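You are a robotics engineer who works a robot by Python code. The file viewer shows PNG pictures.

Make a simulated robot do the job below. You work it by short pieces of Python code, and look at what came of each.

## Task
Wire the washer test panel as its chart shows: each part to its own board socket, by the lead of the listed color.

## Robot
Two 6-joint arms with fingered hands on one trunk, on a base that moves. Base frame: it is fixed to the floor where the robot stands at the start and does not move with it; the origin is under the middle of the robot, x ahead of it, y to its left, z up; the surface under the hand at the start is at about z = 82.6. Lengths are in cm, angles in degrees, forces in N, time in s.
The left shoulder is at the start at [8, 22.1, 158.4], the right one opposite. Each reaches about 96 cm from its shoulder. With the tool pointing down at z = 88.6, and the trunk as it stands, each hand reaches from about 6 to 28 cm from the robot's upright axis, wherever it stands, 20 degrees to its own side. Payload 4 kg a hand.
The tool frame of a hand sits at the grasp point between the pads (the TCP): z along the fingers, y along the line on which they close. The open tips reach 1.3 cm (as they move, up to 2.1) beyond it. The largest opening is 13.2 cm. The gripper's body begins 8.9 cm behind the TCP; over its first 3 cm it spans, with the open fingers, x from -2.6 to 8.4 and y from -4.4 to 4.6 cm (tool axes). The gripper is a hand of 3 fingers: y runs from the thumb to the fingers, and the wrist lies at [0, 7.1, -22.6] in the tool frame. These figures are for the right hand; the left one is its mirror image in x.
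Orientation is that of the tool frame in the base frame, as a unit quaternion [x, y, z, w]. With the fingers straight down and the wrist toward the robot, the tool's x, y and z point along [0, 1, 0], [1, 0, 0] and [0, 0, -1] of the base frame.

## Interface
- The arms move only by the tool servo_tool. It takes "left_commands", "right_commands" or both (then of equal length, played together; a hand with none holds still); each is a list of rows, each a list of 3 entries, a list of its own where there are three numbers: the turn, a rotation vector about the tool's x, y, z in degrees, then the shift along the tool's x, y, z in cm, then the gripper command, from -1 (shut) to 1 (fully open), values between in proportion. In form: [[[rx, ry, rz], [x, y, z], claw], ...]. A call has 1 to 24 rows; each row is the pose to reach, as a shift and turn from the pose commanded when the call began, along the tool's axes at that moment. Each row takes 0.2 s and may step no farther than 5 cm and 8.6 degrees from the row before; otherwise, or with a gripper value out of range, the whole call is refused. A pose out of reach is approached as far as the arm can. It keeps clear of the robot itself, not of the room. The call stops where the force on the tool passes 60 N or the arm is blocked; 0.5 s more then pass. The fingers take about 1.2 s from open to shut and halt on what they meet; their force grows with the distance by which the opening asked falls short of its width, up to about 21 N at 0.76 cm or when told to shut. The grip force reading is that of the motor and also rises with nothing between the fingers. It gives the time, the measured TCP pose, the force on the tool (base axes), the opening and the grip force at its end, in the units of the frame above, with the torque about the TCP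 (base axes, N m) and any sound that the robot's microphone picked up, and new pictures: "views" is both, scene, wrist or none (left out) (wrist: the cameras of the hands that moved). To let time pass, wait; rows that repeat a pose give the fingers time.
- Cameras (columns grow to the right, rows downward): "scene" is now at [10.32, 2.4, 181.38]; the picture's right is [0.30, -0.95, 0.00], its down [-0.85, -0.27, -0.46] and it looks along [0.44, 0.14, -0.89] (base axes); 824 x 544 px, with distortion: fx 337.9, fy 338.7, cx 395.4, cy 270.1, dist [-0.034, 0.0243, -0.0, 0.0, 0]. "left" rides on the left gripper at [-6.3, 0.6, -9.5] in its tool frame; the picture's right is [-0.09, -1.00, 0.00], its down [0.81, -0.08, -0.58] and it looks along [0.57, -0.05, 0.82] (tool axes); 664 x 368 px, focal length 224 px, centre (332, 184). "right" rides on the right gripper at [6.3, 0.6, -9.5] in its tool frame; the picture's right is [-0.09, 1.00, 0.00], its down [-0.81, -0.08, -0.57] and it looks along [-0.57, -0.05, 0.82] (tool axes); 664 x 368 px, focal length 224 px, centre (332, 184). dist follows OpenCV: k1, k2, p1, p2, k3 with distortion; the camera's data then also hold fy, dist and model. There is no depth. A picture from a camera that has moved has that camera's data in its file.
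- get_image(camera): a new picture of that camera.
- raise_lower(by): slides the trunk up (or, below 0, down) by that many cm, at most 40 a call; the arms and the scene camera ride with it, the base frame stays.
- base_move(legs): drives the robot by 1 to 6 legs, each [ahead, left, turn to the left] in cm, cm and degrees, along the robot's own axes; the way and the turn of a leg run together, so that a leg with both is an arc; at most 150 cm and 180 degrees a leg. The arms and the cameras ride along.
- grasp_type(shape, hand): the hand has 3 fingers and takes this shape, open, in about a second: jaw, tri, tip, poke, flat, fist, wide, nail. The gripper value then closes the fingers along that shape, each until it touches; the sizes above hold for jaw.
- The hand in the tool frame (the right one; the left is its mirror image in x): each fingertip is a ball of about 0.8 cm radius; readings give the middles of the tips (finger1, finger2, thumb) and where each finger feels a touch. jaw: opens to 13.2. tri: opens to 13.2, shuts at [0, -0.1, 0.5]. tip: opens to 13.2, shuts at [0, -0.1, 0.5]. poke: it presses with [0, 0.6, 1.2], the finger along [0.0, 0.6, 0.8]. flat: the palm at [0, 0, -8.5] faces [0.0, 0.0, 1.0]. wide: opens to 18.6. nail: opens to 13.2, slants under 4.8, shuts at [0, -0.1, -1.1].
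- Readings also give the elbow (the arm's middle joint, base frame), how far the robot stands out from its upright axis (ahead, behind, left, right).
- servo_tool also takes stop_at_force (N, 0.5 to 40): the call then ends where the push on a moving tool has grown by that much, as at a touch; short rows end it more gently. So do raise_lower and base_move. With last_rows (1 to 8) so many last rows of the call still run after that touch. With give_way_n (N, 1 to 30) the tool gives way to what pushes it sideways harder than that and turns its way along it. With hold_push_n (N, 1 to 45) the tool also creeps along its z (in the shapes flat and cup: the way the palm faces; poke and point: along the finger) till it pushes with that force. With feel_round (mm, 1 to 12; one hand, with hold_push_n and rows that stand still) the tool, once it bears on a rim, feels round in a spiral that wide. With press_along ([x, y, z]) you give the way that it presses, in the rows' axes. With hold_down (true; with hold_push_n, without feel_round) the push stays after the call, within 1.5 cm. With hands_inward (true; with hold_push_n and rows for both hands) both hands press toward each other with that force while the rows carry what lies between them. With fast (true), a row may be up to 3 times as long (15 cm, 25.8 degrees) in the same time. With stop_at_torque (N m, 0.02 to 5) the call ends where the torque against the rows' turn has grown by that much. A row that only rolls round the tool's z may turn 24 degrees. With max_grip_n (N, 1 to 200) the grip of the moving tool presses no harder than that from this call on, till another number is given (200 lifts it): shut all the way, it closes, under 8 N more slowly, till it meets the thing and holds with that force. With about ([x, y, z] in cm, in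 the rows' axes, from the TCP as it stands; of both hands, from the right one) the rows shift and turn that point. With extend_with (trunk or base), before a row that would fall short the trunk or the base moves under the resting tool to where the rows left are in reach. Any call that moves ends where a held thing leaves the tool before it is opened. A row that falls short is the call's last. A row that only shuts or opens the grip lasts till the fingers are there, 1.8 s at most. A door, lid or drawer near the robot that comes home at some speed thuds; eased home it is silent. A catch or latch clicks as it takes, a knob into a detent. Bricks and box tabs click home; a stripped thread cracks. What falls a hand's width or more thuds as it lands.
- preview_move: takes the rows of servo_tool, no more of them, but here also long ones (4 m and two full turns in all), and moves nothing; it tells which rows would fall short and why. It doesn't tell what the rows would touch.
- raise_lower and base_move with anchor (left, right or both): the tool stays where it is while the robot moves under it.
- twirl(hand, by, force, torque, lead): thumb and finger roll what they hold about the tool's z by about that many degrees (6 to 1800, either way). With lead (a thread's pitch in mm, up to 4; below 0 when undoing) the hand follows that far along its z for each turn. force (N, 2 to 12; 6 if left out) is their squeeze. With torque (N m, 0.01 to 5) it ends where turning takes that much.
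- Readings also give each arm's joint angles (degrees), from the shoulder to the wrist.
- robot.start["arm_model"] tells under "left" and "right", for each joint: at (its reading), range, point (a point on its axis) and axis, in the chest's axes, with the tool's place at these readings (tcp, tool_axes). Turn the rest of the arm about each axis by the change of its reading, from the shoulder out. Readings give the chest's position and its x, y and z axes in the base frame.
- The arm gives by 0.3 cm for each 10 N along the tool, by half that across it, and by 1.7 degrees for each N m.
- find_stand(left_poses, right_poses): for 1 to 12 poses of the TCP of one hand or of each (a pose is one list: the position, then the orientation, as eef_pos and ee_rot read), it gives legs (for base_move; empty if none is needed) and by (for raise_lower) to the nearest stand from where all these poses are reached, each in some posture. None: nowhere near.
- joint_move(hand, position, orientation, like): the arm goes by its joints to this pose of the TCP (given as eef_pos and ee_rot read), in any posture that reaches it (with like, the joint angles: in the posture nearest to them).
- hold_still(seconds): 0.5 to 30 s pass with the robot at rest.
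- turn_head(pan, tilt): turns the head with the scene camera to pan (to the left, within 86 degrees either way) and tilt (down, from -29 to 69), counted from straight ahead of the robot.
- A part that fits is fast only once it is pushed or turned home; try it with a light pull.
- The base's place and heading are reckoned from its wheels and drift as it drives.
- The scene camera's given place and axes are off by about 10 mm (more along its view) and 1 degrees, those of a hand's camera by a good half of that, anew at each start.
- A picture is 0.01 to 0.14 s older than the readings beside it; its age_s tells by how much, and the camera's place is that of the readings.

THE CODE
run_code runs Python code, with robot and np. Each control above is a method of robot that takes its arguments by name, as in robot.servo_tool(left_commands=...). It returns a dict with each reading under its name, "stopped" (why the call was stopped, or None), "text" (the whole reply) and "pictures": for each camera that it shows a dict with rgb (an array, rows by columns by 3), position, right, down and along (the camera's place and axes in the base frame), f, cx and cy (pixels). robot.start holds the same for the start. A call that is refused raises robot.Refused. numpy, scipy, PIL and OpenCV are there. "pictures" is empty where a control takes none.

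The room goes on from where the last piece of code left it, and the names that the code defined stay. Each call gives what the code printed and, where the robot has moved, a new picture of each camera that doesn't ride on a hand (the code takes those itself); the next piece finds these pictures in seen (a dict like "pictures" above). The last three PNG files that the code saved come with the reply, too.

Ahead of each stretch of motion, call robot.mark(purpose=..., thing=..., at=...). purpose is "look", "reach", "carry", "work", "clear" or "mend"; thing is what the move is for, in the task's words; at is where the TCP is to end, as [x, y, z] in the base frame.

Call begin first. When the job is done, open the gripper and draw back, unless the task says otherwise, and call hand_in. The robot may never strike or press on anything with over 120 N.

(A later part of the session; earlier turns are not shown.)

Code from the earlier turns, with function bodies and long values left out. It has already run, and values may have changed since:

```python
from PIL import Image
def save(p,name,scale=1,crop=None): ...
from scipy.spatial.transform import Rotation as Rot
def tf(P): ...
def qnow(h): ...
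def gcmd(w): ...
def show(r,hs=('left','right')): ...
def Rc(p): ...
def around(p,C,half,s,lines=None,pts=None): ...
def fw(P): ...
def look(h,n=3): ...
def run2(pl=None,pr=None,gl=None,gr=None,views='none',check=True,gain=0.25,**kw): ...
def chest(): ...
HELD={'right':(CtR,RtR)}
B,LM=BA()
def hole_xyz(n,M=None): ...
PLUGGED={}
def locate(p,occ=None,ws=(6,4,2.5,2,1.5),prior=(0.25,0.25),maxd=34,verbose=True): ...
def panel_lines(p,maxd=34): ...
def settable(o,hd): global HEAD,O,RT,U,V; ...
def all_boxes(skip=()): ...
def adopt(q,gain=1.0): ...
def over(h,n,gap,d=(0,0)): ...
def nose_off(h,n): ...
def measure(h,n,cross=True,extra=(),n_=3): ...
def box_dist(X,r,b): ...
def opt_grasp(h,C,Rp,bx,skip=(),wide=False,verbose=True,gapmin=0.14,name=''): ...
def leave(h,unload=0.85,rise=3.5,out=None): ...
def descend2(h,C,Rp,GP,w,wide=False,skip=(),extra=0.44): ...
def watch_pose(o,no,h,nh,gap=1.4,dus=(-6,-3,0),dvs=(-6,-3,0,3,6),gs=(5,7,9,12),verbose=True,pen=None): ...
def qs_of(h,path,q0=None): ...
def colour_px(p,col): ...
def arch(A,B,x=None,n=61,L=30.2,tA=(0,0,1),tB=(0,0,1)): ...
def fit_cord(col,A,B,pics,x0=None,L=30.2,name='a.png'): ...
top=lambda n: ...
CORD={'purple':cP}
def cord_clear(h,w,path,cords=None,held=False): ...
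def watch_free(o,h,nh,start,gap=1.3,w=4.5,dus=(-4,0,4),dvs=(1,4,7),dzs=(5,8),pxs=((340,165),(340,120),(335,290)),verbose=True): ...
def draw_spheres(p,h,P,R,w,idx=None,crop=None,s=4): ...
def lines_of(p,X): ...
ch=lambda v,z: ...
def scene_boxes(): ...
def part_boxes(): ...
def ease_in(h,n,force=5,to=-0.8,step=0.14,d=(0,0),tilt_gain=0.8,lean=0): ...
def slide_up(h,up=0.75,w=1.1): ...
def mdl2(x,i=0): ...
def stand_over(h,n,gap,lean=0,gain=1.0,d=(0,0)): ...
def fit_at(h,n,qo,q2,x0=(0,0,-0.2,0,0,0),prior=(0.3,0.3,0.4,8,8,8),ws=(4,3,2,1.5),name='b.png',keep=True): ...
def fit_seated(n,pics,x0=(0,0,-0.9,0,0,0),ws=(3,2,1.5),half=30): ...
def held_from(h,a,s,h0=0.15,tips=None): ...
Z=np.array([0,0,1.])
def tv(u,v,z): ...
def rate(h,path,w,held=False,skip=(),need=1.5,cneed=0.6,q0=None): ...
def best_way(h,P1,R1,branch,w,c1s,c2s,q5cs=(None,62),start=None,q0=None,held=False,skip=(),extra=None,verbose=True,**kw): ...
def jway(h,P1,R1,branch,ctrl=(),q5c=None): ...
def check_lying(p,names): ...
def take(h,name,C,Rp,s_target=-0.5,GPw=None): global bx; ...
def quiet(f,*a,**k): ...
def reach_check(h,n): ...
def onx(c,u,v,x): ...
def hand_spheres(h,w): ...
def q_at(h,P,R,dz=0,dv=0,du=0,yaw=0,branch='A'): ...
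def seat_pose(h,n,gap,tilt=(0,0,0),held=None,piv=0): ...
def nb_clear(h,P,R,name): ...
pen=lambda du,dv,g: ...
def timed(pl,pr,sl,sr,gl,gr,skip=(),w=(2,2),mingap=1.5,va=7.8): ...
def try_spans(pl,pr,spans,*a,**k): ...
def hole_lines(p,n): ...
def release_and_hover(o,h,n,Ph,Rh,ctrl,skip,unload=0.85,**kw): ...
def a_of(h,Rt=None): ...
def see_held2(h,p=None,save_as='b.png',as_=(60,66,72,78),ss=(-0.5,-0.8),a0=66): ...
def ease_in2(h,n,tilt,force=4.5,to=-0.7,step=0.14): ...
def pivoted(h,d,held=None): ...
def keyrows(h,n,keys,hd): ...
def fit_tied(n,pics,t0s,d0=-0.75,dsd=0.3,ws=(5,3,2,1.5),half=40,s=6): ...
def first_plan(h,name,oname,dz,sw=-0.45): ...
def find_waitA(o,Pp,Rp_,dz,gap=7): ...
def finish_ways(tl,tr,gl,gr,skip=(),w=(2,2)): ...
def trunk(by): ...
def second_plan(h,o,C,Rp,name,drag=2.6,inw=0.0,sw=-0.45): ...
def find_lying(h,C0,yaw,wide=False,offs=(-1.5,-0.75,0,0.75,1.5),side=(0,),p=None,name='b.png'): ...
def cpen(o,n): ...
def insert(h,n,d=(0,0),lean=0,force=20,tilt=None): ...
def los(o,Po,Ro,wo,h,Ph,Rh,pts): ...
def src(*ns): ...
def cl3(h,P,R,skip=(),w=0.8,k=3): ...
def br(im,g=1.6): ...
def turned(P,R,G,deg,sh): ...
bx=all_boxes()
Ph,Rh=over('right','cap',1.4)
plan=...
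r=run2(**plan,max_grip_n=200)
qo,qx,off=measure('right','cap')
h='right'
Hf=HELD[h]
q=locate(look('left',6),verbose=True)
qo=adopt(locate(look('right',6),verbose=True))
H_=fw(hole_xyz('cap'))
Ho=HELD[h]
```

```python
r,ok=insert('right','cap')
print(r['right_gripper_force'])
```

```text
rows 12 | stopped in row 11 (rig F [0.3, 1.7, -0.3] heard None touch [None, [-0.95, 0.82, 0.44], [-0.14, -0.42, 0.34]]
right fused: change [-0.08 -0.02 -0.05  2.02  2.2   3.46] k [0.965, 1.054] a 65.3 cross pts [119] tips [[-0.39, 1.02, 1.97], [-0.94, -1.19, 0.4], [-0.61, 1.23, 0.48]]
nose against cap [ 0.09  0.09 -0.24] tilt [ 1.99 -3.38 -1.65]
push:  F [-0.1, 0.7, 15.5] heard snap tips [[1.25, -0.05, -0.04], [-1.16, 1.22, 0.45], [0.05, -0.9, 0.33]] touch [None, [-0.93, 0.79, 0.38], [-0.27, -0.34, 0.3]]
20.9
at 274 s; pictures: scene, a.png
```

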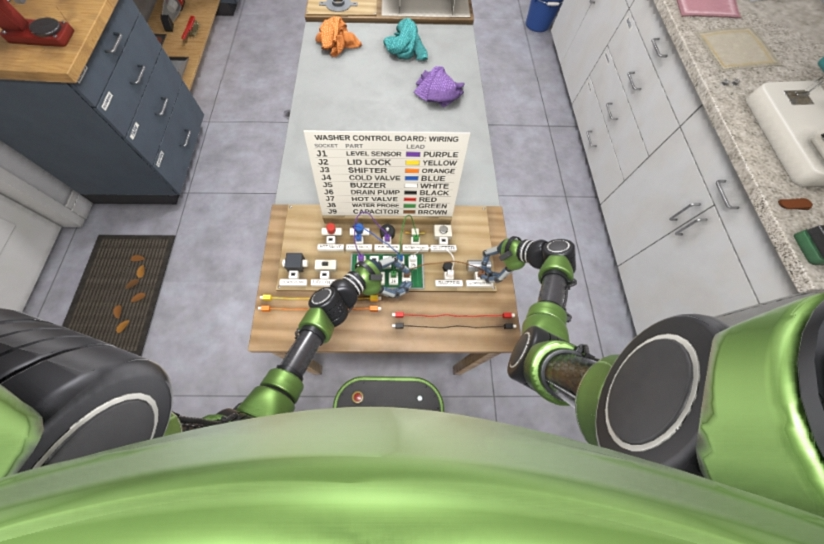

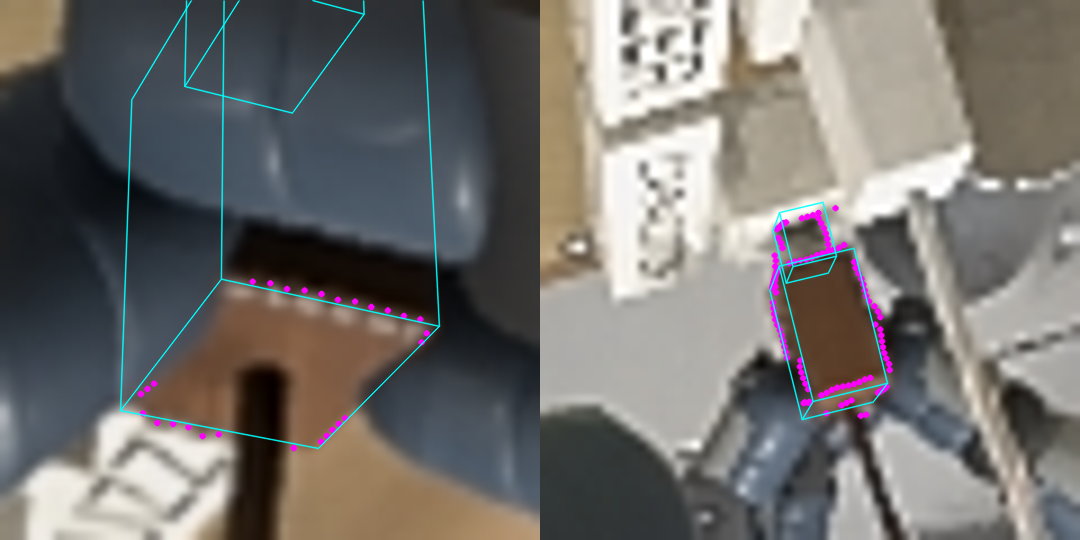

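```python
PLUGGED['cap']='brown'; bx=all_boxes()
CORD['brown']=arch(top('J9'),top('cap'),arch(top('J9'),top('cap')))
ql=locate(look('left',4),verbose=False); qr=locate(look('right',4),verbose=False)
Image.fromarray(np.vstack([fit_tied('cap',[ql,qr],[(0,0,0)],half=30,s=8),fit_tied('J9',[ql,qr],[(0,0,0),(5,0,0)],half=30,s=8)])).save('a.png')
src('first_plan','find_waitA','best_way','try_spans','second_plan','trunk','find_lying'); print(chest()[0])
```

```text
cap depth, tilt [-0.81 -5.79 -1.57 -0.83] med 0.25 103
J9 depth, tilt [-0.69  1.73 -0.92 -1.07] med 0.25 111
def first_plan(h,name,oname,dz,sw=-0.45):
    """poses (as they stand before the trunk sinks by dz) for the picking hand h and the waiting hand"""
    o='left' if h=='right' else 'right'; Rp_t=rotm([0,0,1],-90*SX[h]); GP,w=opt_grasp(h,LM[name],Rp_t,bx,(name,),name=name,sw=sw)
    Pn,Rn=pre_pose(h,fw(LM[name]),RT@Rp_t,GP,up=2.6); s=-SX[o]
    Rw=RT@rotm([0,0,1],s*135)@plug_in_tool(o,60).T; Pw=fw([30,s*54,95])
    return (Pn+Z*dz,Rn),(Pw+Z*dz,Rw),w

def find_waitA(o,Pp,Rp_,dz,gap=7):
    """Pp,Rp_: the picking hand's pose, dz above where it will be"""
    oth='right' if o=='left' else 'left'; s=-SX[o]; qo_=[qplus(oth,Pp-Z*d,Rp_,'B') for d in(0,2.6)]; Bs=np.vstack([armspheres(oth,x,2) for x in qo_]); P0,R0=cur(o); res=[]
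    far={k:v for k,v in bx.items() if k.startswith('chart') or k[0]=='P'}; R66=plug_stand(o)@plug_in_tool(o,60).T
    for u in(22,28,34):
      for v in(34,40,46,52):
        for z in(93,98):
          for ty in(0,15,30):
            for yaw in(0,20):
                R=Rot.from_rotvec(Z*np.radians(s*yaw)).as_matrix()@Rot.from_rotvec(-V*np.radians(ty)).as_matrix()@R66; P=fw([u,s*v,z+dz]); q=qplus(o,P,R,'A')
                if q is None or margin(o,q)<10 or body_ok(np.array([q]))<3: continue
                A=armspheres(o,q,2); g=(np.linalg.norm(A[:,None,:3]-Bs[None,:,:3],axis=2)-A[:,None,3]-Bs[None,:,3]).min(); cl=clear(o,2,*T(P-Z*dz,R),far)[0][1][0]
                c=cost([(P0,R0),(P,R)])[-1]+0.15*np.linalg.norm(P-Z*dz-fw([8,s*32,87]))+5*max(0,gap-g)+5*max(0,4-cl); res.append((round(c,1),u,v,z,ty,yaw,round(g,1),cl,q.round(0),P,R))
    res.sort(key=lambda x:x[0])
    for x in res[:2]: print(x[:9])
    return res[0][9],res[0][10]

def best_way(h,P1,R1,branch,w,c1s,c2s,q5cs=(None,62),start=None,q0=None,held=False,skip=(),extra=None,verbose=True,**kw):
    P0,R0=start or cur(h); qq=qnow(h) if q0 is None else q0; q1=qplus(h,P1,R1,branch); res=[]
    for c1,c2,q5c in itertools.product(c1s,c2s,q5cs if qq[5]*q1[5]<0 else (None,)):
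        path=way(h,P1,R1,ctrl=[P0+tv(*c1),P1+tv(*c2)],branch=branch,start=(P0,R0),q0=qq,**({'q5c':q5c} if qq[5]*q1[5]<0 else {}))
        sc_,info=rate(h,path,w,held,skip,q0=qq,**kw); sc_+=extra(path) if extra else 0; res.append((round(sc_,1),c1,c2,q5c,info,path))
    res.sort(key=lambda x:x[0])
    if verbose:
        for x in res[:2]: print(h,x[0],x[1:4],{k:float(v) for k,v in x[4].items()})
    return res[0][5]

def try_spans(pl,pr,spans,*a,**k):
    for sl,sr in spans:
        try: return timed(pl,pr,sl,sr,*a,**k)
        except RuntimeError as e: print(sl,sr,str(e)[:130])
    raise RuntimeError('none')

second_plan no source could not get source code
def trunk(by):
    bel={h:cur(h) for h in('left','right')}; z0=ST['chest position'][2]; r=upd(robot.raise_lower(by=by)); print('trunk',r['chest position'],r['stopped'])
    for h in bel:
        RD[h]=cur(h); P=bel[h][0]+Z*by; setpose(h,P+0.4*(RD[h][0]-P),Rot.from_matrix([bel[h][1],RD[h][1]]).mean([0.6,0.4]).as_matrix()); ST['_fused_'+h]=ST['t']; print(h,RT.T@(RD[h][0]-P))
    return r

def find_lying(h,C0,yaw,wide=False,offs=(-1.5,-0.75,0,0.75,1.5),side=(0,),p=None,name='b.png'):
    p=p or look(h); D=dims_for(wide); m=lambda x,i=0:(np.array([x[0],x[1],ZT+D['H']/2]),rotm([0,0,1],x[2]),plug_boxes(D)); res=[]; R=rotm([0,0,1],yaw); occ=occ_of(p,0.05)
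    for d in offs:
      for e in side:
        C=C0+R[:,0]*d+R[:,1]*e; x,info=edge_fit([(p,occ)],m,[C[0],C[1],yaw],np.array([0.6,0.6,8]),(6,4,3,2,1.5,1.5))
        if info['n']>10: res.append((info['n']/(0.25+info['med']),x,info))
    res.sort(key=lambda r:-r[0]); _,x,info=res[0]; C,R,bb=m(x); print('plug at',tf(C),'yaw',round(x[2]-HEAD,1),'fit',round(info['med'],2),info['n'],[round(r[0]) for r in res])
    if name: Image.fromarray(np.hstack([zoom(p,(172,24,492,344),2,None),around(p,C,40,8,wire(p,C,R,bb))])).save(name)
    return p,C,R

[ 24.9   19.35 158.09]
at 274 s; pictures: a.png
```

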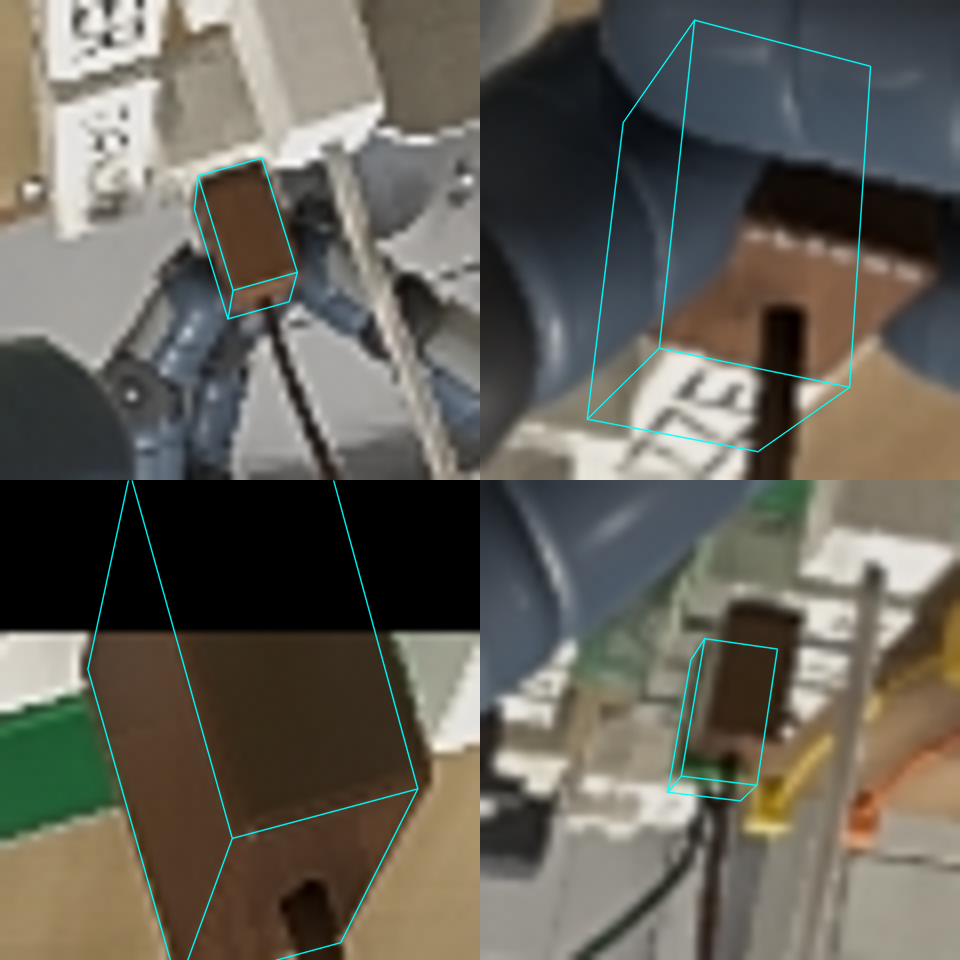

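```python
p=look('right',5); p['position']=p['position']+Z*0.75; p['tcp']=(p['tcp'][0]+Z*0.75,p['tcp'][1])
qr=locate(p,ws=(8,6,4,2.5,2,1.5),prior=(0.4,0.4),maxd=40,verbose=True)
Image.fromarray(np.vstack([fit_tied('cap',[ql,qr],[(0,0,0)],half=30,s=8),fit_tied('J9',[ql,qr],[(0,0,0),(5,0,0)],half=30,s=8)])).save('a.png')
dz=11.5
a0,a1=leave('right')
(Pn,Rn),_,w=first_plan('right','orangeR','orangeL',dz,sw=-0.8)
Pw,Rw=find_waitA('left',Pn,Rn,dz); print(tf(Pn),tf(Pw),w)
```

```text
located: shift [ 0.03  0.05 -0.11] turn [-0.16 -0.2  -0.12] n 110 med px 0.18 sd [0.06 0.04 0.04]
cap depth, tilt [-0.9   1.19 -0.99 -2.15] med 0.18 82
J9 depth, tilt [-0.74  7.47  1.03 -1.09] med 0.15 129
orangeR a,eps,psi,s0,h0,dy,w [56.14  3.28  1.18 -0.8   0.15 -0.24  1.7 ] gaps [0.58 0.2 ] tips s,h [-0.74  0.04 -0.88  0.23] [('yellowR', np.float64(0.11)), ('panel', np.float64(1.18)), ('pcb', np.float64(1.24))]
(np.float64(13.2), 22, 34, 98, 15, 20, np.float64(7.6), 9.76, array([ 43.,  -8.,   0., 113.,  62., -72., 135.]))
(np.float64(13.2), 22, 34, 98, 30, 20, np.float64(7.3), 9.52, array([ 46., -14.,   0., 112.,  76., -66., 114.]))
[12.31  5.32 97.99] [ 22.   34.  109.5] 1.6962615420888814
at 274 s; pictures: a.png
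```

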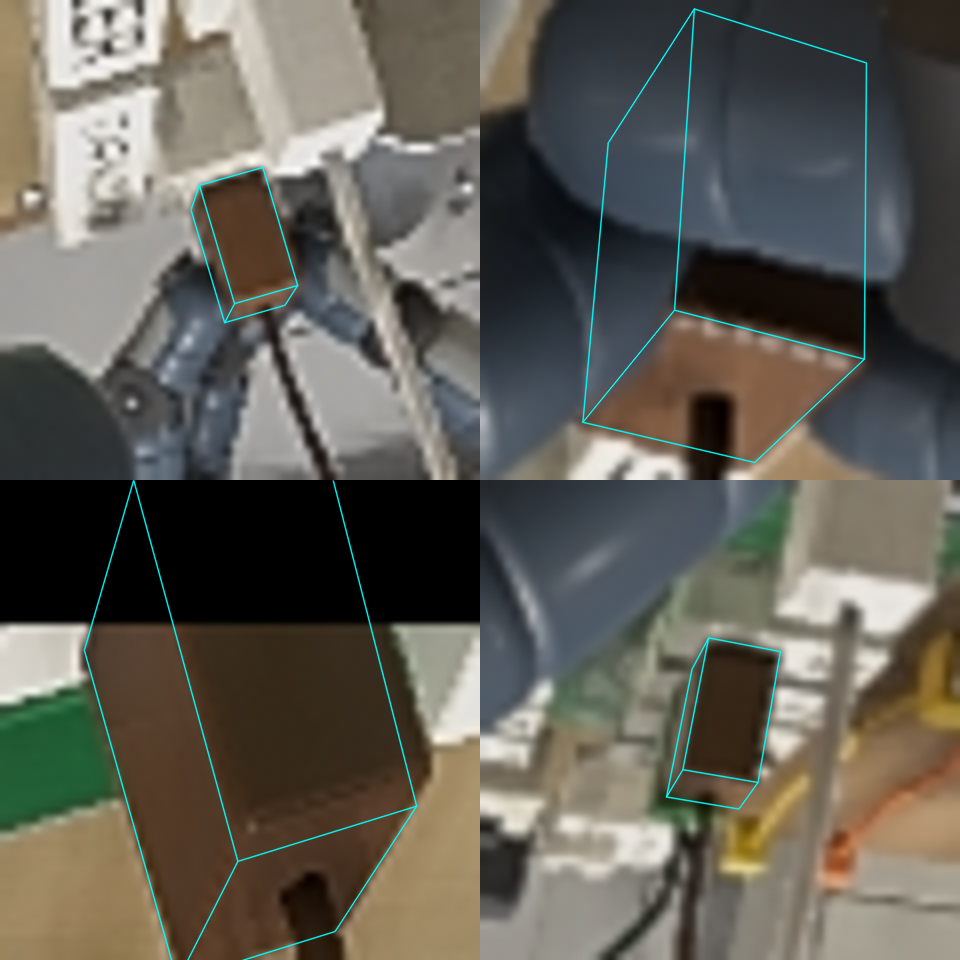

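```python
pr=best_way('right',Pn,Rn,'B',1.9,[(0,-2,6),(-3,-2,8),(-6,-2,8),(-3,-4,12)],[(-4,-6,4),(-8,-10,4),(0,-8,8),(-6,0,6)],start=a0,skip=('cap','plcap'))
pl=best_way('left',Pw,Rw,'A',1.9,[(-2,6,6),(-5,8,6),(0,10,10)],[(-6,-8,0),(0,-10,0),(-10,-4,0)])
print(qnow('left'),qnow('right'))
```

```text
right 24.0 ((-3, -2, 8), (0, -8, 8), 62) {'cost': 19.1, 'L': 42.0, 'body': 5.1, 'margin': 26.0, 'scene': 0.0, 'cord': 0.6}
right 24.3 ((0, -2, 6), (0, -8, 8), None) {'cost': 18.2, 'L': 42.0, 'body': 3.2, 'margin': 26.0, 'scene': 0.0, 'cord': 0.7}
left 13.7 ((0, 10, 10), (0, -10, 0), None) {'cost': 10.3, 'L': 43.0, 'body': 10.7, 'margin': 29.0, 'scene': 0.0, 'cord': 0.0}
left 23.6 ((-2, 6, 6), (0, -10, 0), None) {'cost': 10.2, 'L': 43.0, 'body': 1.0, 'margin': 31.0, 'scene': 0.0, 'cord': 0.0}
[-18.31 -13.33   0.    80.87 120.02 -23.54 104.96] [ 27.76  10.77   0.    58.11  56.54 -68.34 113.14]
at 274 s; pictures: none, as the robot has not moved
```

```python
plan=try_spans(pl,pr,[((0,15),(4,24)),((0,18),(4,24))],gcmd(1.9),lambda i:-1 if i==0 else gcmd(1.9),skip=('cap','plcap'),w=(1.9,1.9))
print(cord_clear('right',1.9,plan['pr'][4:])[:2],cord_clear('left',1.9,plan['pl'])[:2])
print([tf(p_[0]).round(1).tolist() for p_ in plan['pr']][3:12])
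print([cord_clear('right',1.9,[p_])[0][0] for p_ in plan['pr']])
print(cord_clear('right',1.9,[(Pn-Z*d,Rn) for d in (0,4,8,11.5,14)])[:1])
```

```text
rows 24 arm gap 6.5 margins 29 26 body 10 7
 clear L ('plJ8', (7.14, 18)) R ('Pcap', (0.09, 36)) TCP span max 46.9 end q [ 43.  -8.   0. 113.  62. -72. 135.] [-64.  23.   0.  52. 129.  89.  27.]
 fast False max turn 8.1 min|q6| 6.0 3.2 spans [27, 29, 32, 34, 37, 40, 43, 45, 47, 47, 46, 45, 44, 42, 42, 39, 37, 36, 35, 34, 33, 33, 33, 32]
[(0.9, 'brown', 36), (0.6, 'brown', 36)] [(3.1, 'green', 41), (3.7, 'green', 36)]
[[22.7, -29.6, 87.6], [22.4, -29.6, 88.3], [22.0, -29.6, 89.2], [21.6, -29.2, 90.3], [20.9, -28.3, 91.6], [20.0, -26.6, 93.3], [18.8, -23.5, 95.5], [17.5, -19.8, 97.3], [16.4, -15.9, 98.8]]
[1.1, 1.1, 1.1, 1.1, 0.9, 0.6, 0.3, -0.0, 0.2, 1.5, 3.2, 5.0, 7.2, 9.0, 9.0, 9.0, 9.0, 9.0, 9.0, 9.0, 9.0, 9.0, 9.0, 9.0]
[(9.0, '', 0)]
at 274 s; pictures: scene
```

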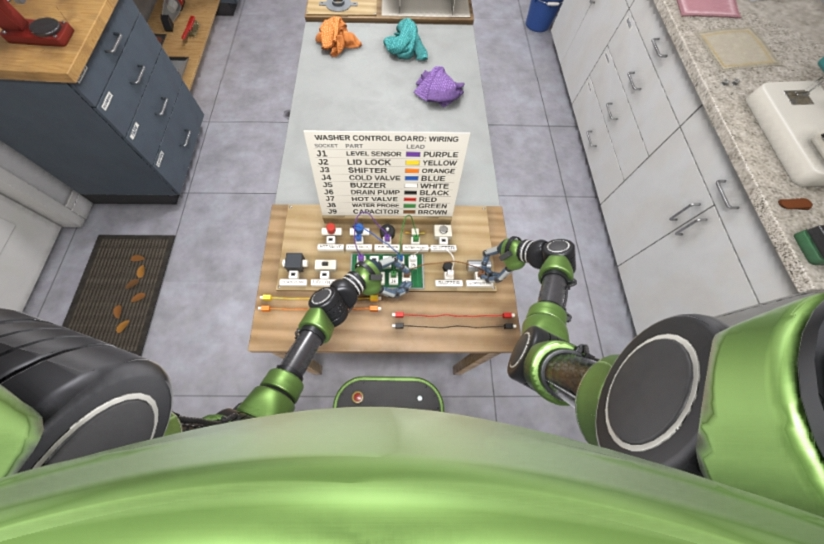

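```python
pr=best_way('right',Pn,Rn,'B',1.9,[(0,-6,8),(-1,-8,9),(-1,-5,10),(-2,-10,9)],[(-4,-8,6),(0,-8,8),(-2,-12,8)],start=a0,skip=('cap','plcap'))
plan=try_spans(pl,pr,[((0,15),(4,24)),((0,18),(4,24))],gcmd(1.9),lambda i:-1 if i==0 else gcmd(1.9),skip=('cap','plcap'),w=(1.9,1.9))
print([tf(p_[0]).round(1).tolist() for p_ in plan['pr']][3:12])
print([cord_clear('right',1.9,[p_])[0][0] for p_ in plan['pr']]); print([cl3('right',*p_,w=1.9,k=2) for p_ in plan['pr'][3:7]])
```

```text
right 22.3 ((0, -6, 8), (-2, -12, 8), 62) {'cost': 18.8, 'L': 44.0, 'body': 3.6, 'margin': 26.0, 'scene': 0.0, 'cord': 0.0}
right 22.7 ((0, -6, 8), (-4, -8, 6), 62) {'cost': 19.3, 'L': 43.0, 'body': 4.2, 'margin': 26.0, 'scene': 0.0, 'cord': 0.0}
rows 24 arm gap 6.5 margins 29 26 body 10 2
 clear L ('plJ8', (7.14, 18)) R ('Pcap', (0.09, 36)) TCP span max 51.2 end q [ 43.  -8.   0. 113.  62. -72. 135.] [-64.  23.   0.  52. 129.  89.  27.]
 fast False max turn 8.0 min|q6| 6.0 3.4 spans [27, 29, 32, 34, 38, 41, 44, 47, 50, 51, 51, 50, 48, 47, 45, 42, 39, 37, 36, 34, 34, 33, 33, 32]
[[22.7, -29.6, 87.6], [22.7, -30.0, 88.3], [22.6, -30.3, 89.1], [22.3, -30.4, 90.1], [22.0, -30.1, 91.2], [21.4, -29.4, 92.6], [20.5, -27.7, 94.3], [19.0, -24.5, 96.4], [17.5, -20.8, 98.1]]
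[1.1, 1.1, 1.1, 1.1, 1.1, 1.3, 1.5, 1.5, 1.5, 1.6, 2.4, 4.0, 5.5, 7.5, 9.0, 9.0, 9.0, 9.0, 9.0, 9.0, 9.0, 9.0, 9.0, 9.0]
[[('Pcap', 0.09), ('plcap', 0.42)], [('plcap', 0.4), ('Pcap', 0.83)], [('plcap', 0.63), ('Pcap', 1.72)], [('plcap', 1.19), ('Pcap', 2.78)]]
at 274 s; pictures: scene
```

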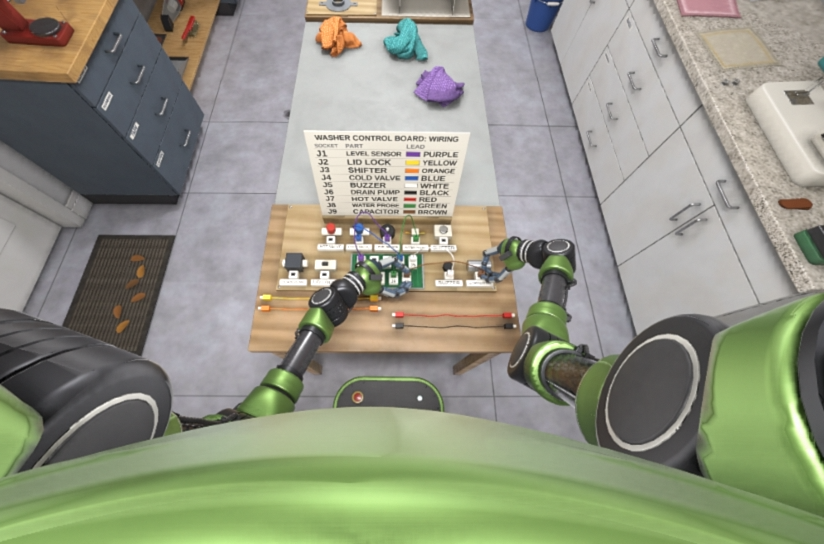

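```python
COL='orange'
robot.mark(purpose='reach',thing='orange lead plug',at=[float(x) for x in Pn-Z*dz])
r=run2(**plan); show(r)
if not r['stopped']:
    ph_=locate(look('right',4),verbose=True); save(ph_,'c.png',2)
    trunk(-dz)
    p,C,Rp=find_lying('right',fw(LM['orangeR']),HEAD-90)
```

```text
t 280.8 stopped None
left TCP(table) [ 21.95  34.02 109.47] F [-1.1, 0.9, 0.8] w 2.03 gf 0.0 q [43.0, -8.2, 0.0, 112.8, 61.4, -71.9, 134.8] tips [[-1.23, 1.71, 0.49], [1.23, 1.69, 0.48], [0.01, -1.87, 0.4]]
right TCP(table) [12.3   5.33 97.94] F [-0.2, 0.1, 0.3] w 1.88 gf 0.0 q [-64.4, 22.7, 0.0, 52.5, 129.0, 88.6, 27.6] tips [[1.11, 1.72, 0.47], [-1.25, 1.82, 0.45], [0.02, -1.81, 0.38]]
   left joints allow a turn about the tool's z of : [70.0, -30.0]
   right joints allow a turn about the tool's z of : [40.0, -50.0]
located: shift [-0.04 -0.01  0.07] turn [ 0.12 -0.2   0.14] n 302 med px 0.14 sd [0.04 0.05 0.05]
trunk [24.44, 19.38, 146.68] None
left [-0.16  0.13  0.06]
right [-0.02  0.02  0.12]
plug at [12.41  3.89 83.02] yaw -91.0 fit 0.13 89 [232, 99, 89, 69, 64]
at 283 s; pictures: scene, c.png, b.png
```

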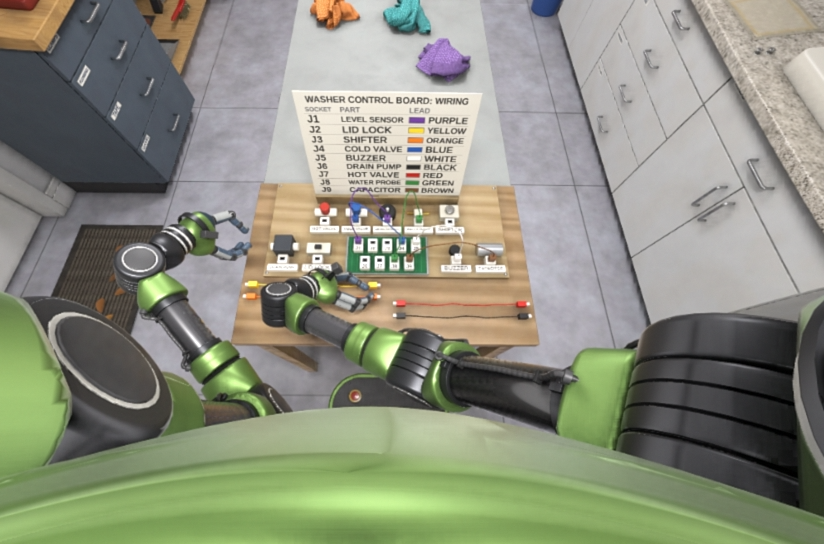

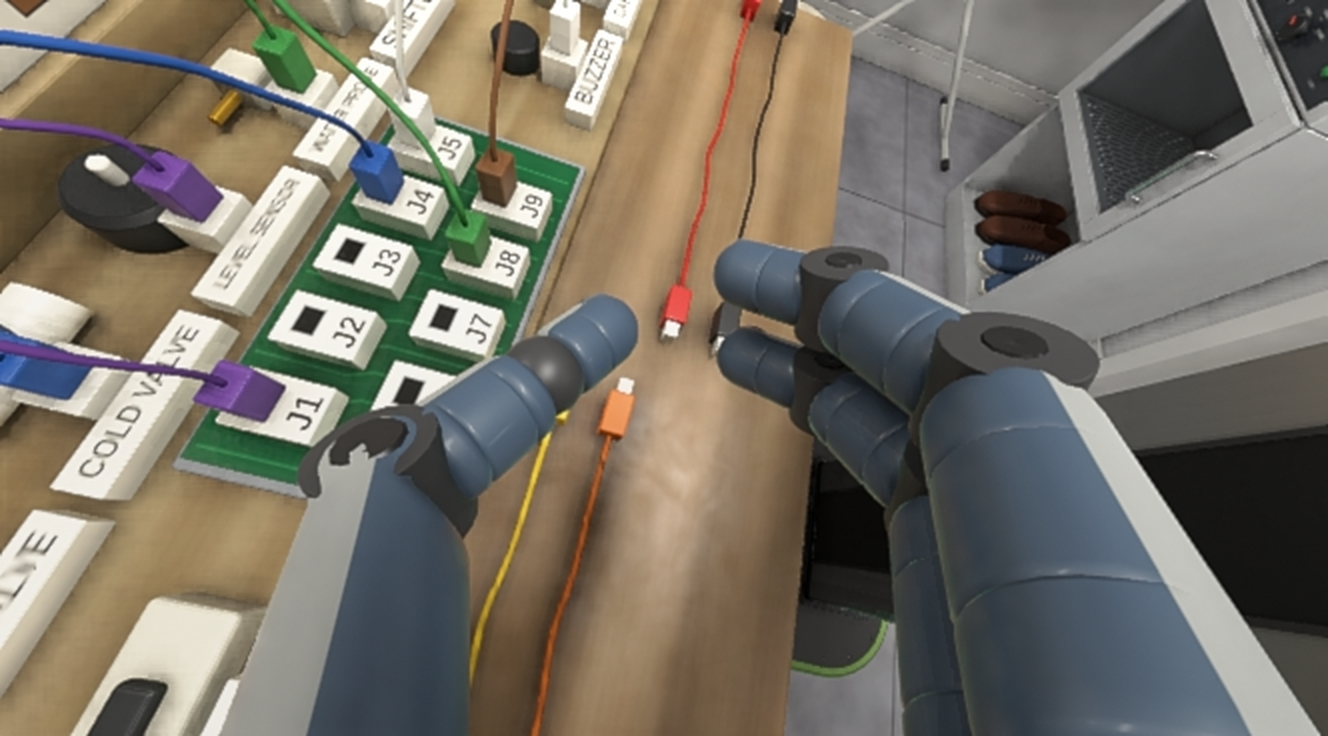

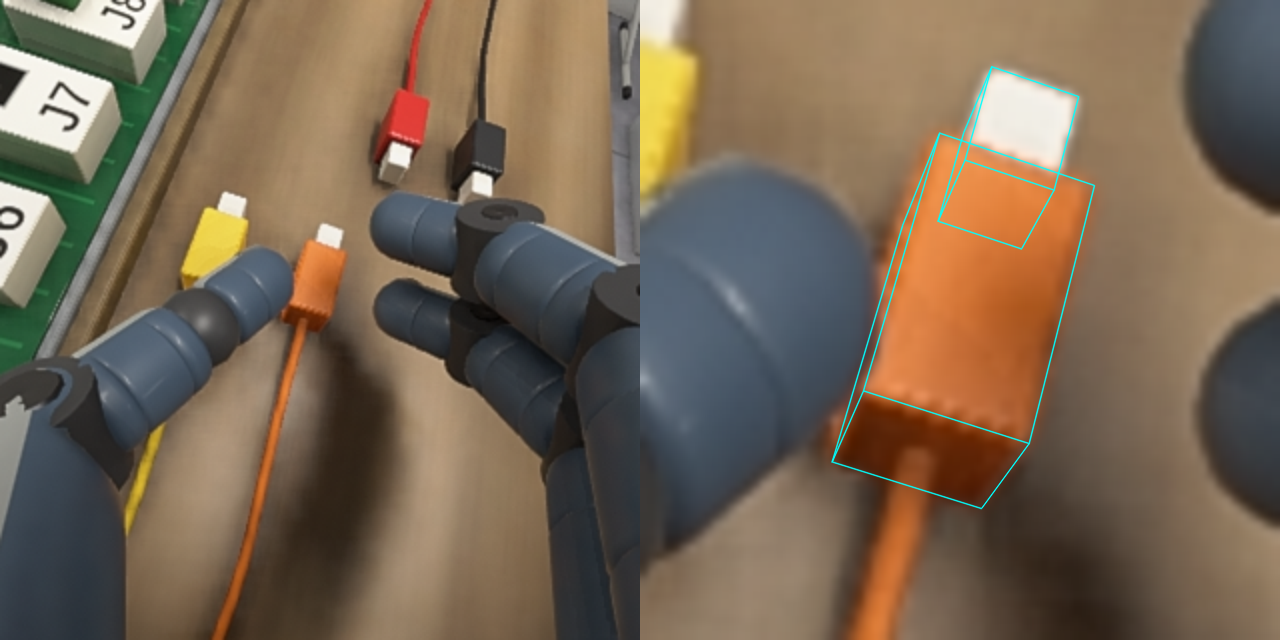

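```python
Image.fromarray(np.hstack([fit_tied(n,[ph_],[(0,0,0),(5,0,0),(-5,0,0)],half=22,s=8) for n in('J9','J8','J4','J5')])).save('c.png')
GPw=opt_grasp('right',tf(C),RT.T@Rp,bx,('orangeR',),name='orangeR',sw=-0.8)
p,C,Rp,ok=take('right','orangeR',C,Rp,s_target=-0.85,GPw=GPw)
```

```text
J9 depth, tilt [-0.78  2.08  0.43 -2.76] med 0.12 95
J8 depth, tilt [-0.89  0.02 -0.49  0.65] med 0.12 86
J4 depth, tilt [-0.83  0.31 -2.07  0.67] med 0.17 96
J5 depth, tilt [-0.84  1.64 -4.71 -6.61] med 0.37 86
orangeR a,eps,psi,s0,h0,dy,w [56.06  3.44  1.46 -0.79  0.15 -0.32  1.76] gaps [0.69 0.15] tips s,h [-0.72  0.04 -0.88  0.23] [('yellowR', np.float64(0.1)), ('panel', np.float64(1.15)), ('pcb', np.float64(1.19))]
lowest tip over table 0.05 [('yellowR', (0.1, 38)), ('panel', (1.15, 47)), ('pcb', (1.19, 47))]
down: stopped in row 10 (right hand): the force on the tool change [0.7, -0.9, -0.3] touch None z against plan 0.02
plug at [12.39  3.88 83.02] moved [-0.02 -0.01  0.  ] yaw -91.7 fit 0.27 111
tips in plug frame [[0.45, -1.27, 1.95], [-0.68, -2.3, 0.16], [-1.09, 1.61, 0.09]]
closed: w 1.26 gf 21.1 F [0.8, 0.2, 2.8] tips [[1.18, 0.37, 0.01], [-1.21, 1.37, 0.43], [0.06, -0.9, 0.16]] touch [[0.75, 0.08, 0.98], [-0.91, 0.99, 0.36], [-0.32, -0.31, 0.2]]
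pinch at s -0.88
at 286 s; pictures: scene, c.png, a.png
```

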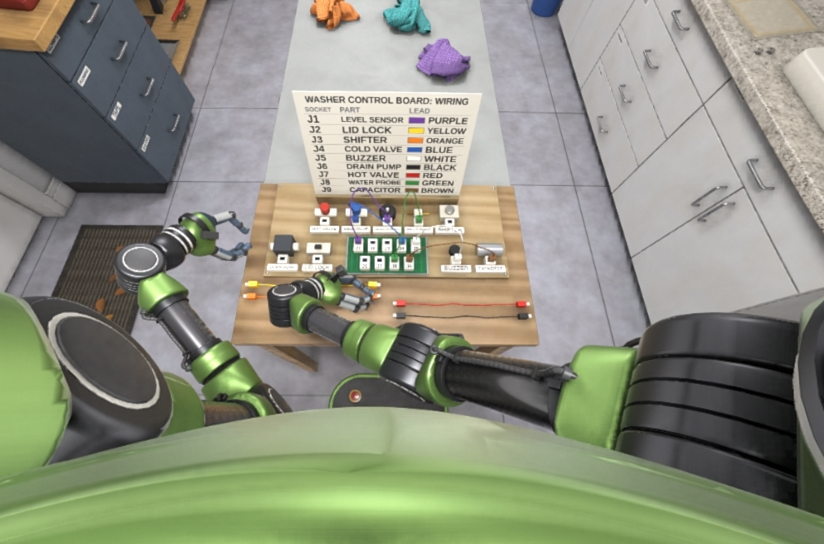

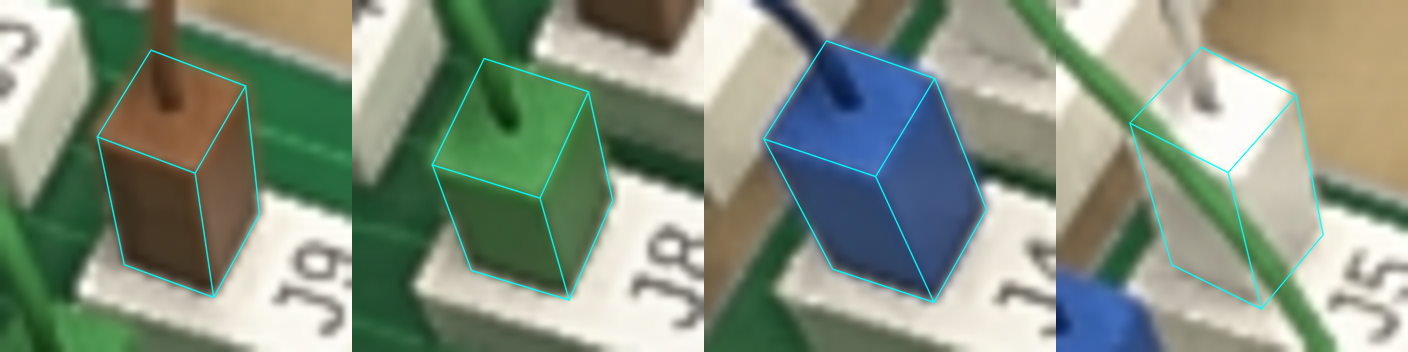

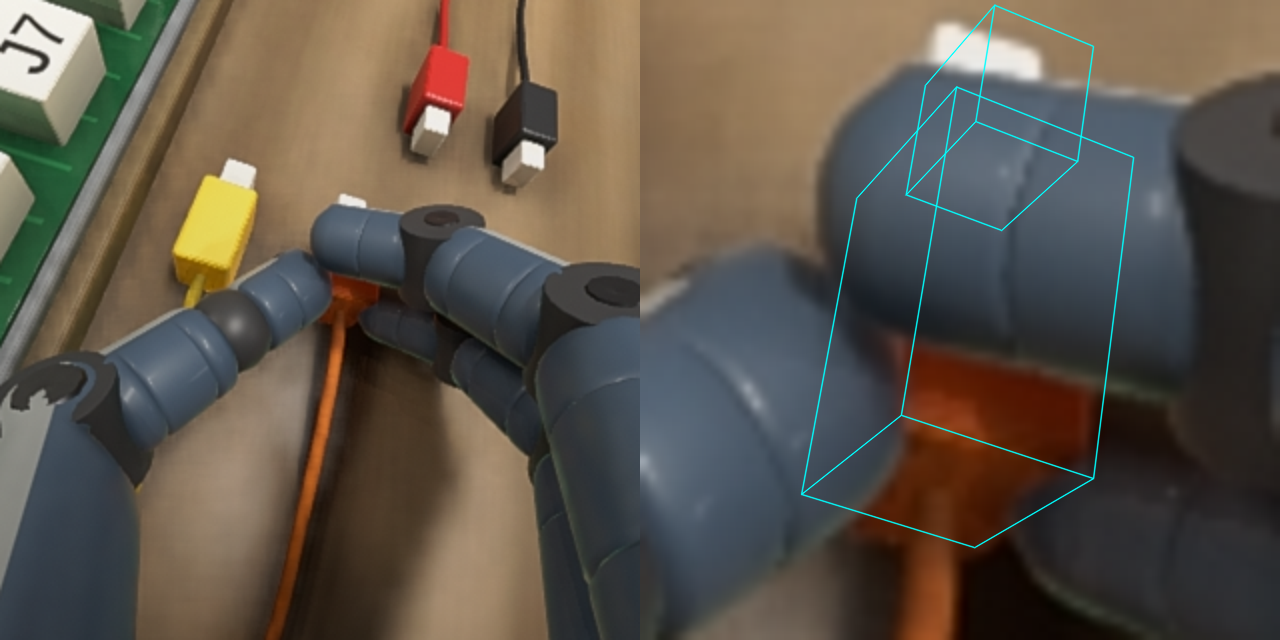

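```python
plan,(Pn,Rn),_,Ct,w=second_plan('right','left',C,Rp,'orangeL',drag=3,sw=-0.7)
print(tf(Pn),tf(Ct),w, [tf(p_[0]).round(1).tolist() for p_ in plan['pr']][::3])
```

```text
orangeL a,eps,psi,s0,h0,dy,w [56.    3.   -0.01 -0.7   0.15 -0.    1.6 ] gaps [0.3  0.39] tips s,h [-0.67  0.05 -0.75  0.22] [('panel', np.float64(0.88)), ('lpump', np.float64(1.05)), ('yellowL', np.float64(1.98))]
left 21.3 ((4, -14, 1), (22, -4, 7), 55) {'cost': 18.9, 'L': 30.0, 'body': 3.6, 'margin': 30.0, 'scene': 0.0, 'cord': 0.0}
left 24.2 ((4, -14, 1), (22, -4, 7), 62) {'cost': 18.7, 'L': 30.0, 'body': 2.7, 'margin': 30.0, 'scene': 0.0, 'cord': 0.0}
rows 22 arm gap 3.3 margins 30 11 body 6 108
 clear L ('Ppump', (1.86, 0)) R ('yellowR', (0.81, 39)) TCP span max 33.5 end q [-16. -21.   0. 102. 131.  57.  -7.] [-48. -10.   0. 108. 153.  61.  41.]
 fast False max turn 8.1 min|q6| 1.3 6.0 spans [33, 33, 31, 29, 28, 28, 28, 28, 28, 28, 28, 28, 28, 28, 28, 28, 28, 28, 28, 28, 28, 29]
[12.65 31.87 86.48] [-40.65  10.01  83.01] 1.5999287854403041 [[12.6, 4.7, 84.9], [12.6, 4.5, 86.2], [12.5, 3.9, 87.6], [12.5, 3.3, 88.3], [12.5, 3.3, 88.3], [12.5, 3.3, 88.3], [12.5, 3.3, 88.3], [12.5, 3.3, 88.3]]
at 286 s; pictures: scene
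```

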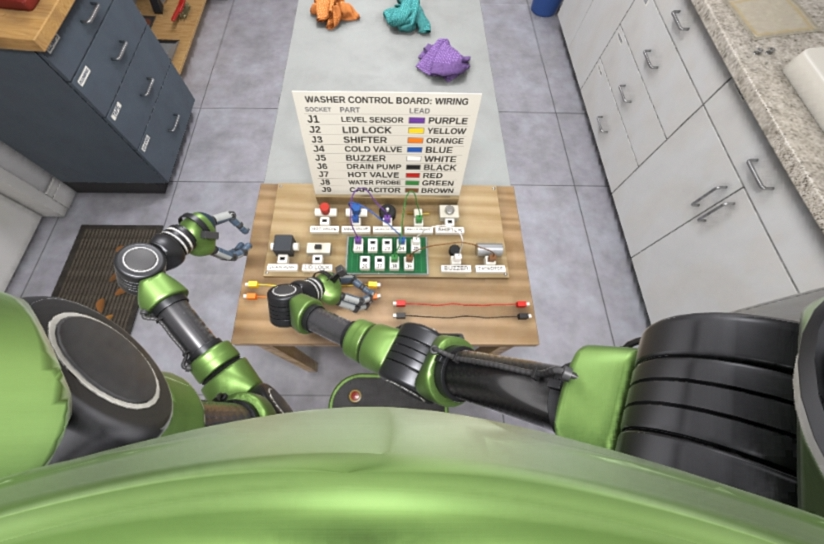

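```python
robot.mark(purpose='reach',thing='orange lead plug (other end)',at=[float(x) for x in Pn])
r=run2(**plan); show(r); print(Ct)
if not r['stopped']: p,C,Rp=find_lying('left',fw(Ct),HEAD+90)
```

```text
t 291.3 stopped None
left TCP(table) [12.61 31.88 86.44] F [-0.4, 1.3, 0.7] w 1.77 gf 0.1 q [-15.7, -20.7, 0.0, 101.7, 130.5, 56.9, -6.7] tips [[-1.25, 1.6, 0.49], [1.19, 1.65, 0.49], [0.06, -1.71, 0.43]]
right TCP(table) [12.48  3.25 88.26] F [-0.2, -0.2, 1.1] w 0.54 gf 20.8 q [-48.1, -9.9, 0.0, 107.8, 153.1, 60.7, 41.9] tips [[1.25, -0.14, 0.08], [-1.21, 1.39, 0.46], [-0.04, -0.83, 0.17]]
   right_touch : [None, [-0.9, 0.92, 0.46], [-0.2, -0.27, 0.35]]
   left joints allow a turn about the tool's z of : [110.0, -110.0]
   right joints allow a turn about the tool's z of : [80.0, -10.0]
[12.44 33.25 83.01]
plug at [12.4  33.8  83.02] yaw 91.6 fit 0.25 94 [188, 120, 117, 93, 68]
at 291 s; pictures: scene, b.png
```

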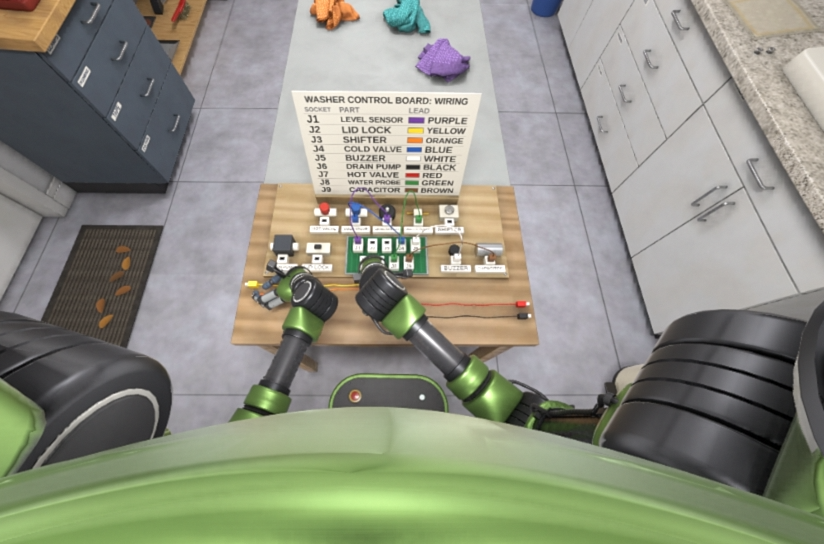

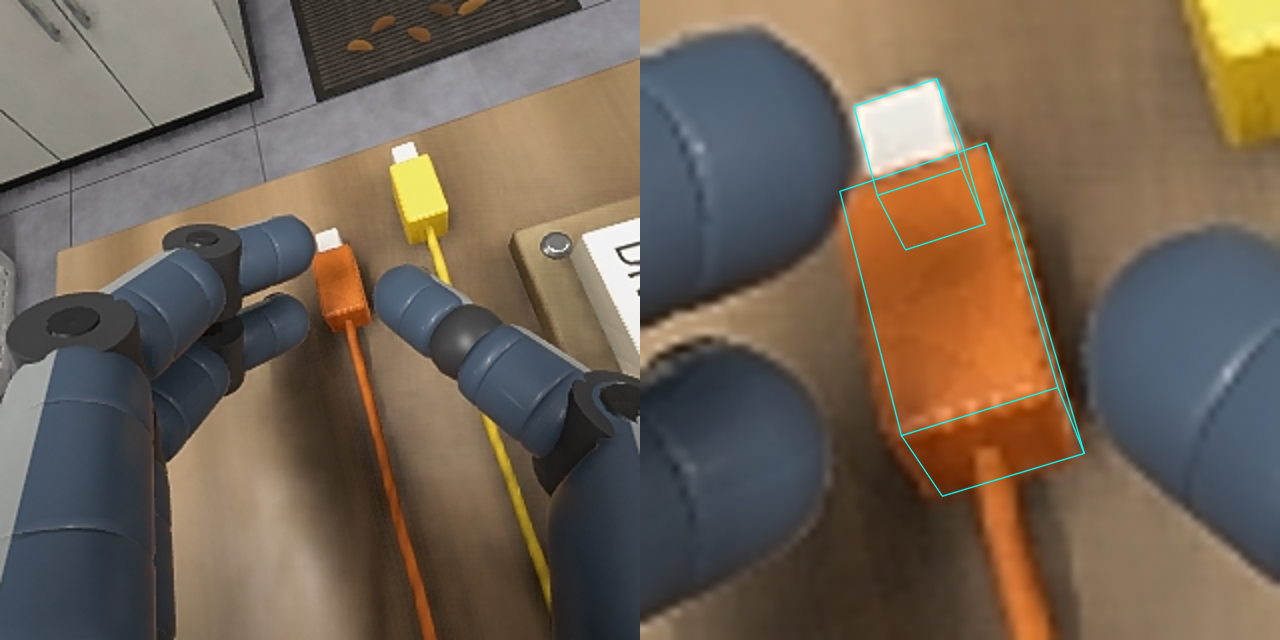

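```python
for hh,n in(('left','J3'),('right','shifter')):
  for s in(-0.6,-0.85):
    hd=held_from(hh,64,s,0.2); P,R=seat_pose(hh,n,-0.9,(0,0,0),hd); print(hh,n,s,cl3(hh,P,R,skip=(n,)),cl3(hh,P,R,skip=(n,),w=1.9,k=2),q_at(hh,P,R)[-1].round(),q_at(hh,P,R,dz=11)[-1].round(),cord_clear(hh,0.8,[(P,R)])[:1])
GPw=opt_grasp('left',tf(C),RT.T@Rp,bx,('orangeL',),name='orangeL',sw=-0.8)
p,C,Rp,ok=take('left','orangeL',C,Rp,s_target=-0.82,GPw=GPw)
```

```text
left J3 -0.6 [('J2', 0.95), ('pcb', 2.26), ('plJ1', 2.27)] [('J2', 0.03), ('pcb', 1.58)] 158.0 137.0 [(-1.7, 'blue', 54)]
left J3 -0.85 [('J2', 1.17), ('plJ1', 2.43), ('pcb', 2.51)] [('J2', 0.24), ('pcb', 1.83)] 158.0 138.0 [(-2.0, 'blue', 54)]
right shifter -0.6 [('Pshifter', -0.3), ('chart2', 1.86), ('lshifter', 2.04)] [('Pshifter', -0.39), ('lshifter', 1.1)] 137.0 110.0 [(7.9, 'white', 11)]
right shifter -0.85 [('Pshifter', -0.22), ('chart2', 1.89), ('chart3', 2.26)] [('Pshifter', -0.14), ('lshifter', 1.33)] 137.0 112.0 [(7.9, 'white', 11)]
orangeL a,eps,psi,s0,h0,dy,w [56.    3.   -0.01 -0.8   0.15 -0.    1.6 ] gaps [0.3  0.39] tips s,h [-0.77  0.05 -0.85  0.22] [('panel', np.float64(0.82)), ('lpump', np.float64(0.94)), ('yellowL', np.float64(1.5))]
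lowest tip over table 0.06 [('panel', (0.82, 47)), ('lpump', (0.94, 47)), ('yellowL', (1.5, 36))]
down: stopped in row 11 (left hand): the force on the tool changed [-0.5, -0.1, 2.1] touch [None, None, [0.54, -1.78, 1.47]] z against plan -0.08
plug at [12.38 33.69 83.02] moved [-0.02 -0.12  0.  ] yaw 90.6 fit 0.31 92
tips in plug frame [[0.64, 0.74, 1.99], [-0.6, 1.7, 0.12], [-0.82, -1.83, 0.01]]
closed: w 1.08 gf 21.1 F [0.4, 0.8, 3.5] tips [[-1.19, 0.65, 0.34], [1.2, 1.27, 0.49], [0.01, -0.96, 0.26]] touch [[-0.7, 0.38, 1.17], [0.89, 0.89, 0.38], [0.3, -0.3, 0.16]]
pinch at s -0.86
at 296 s; pictures: scene, a.png
```

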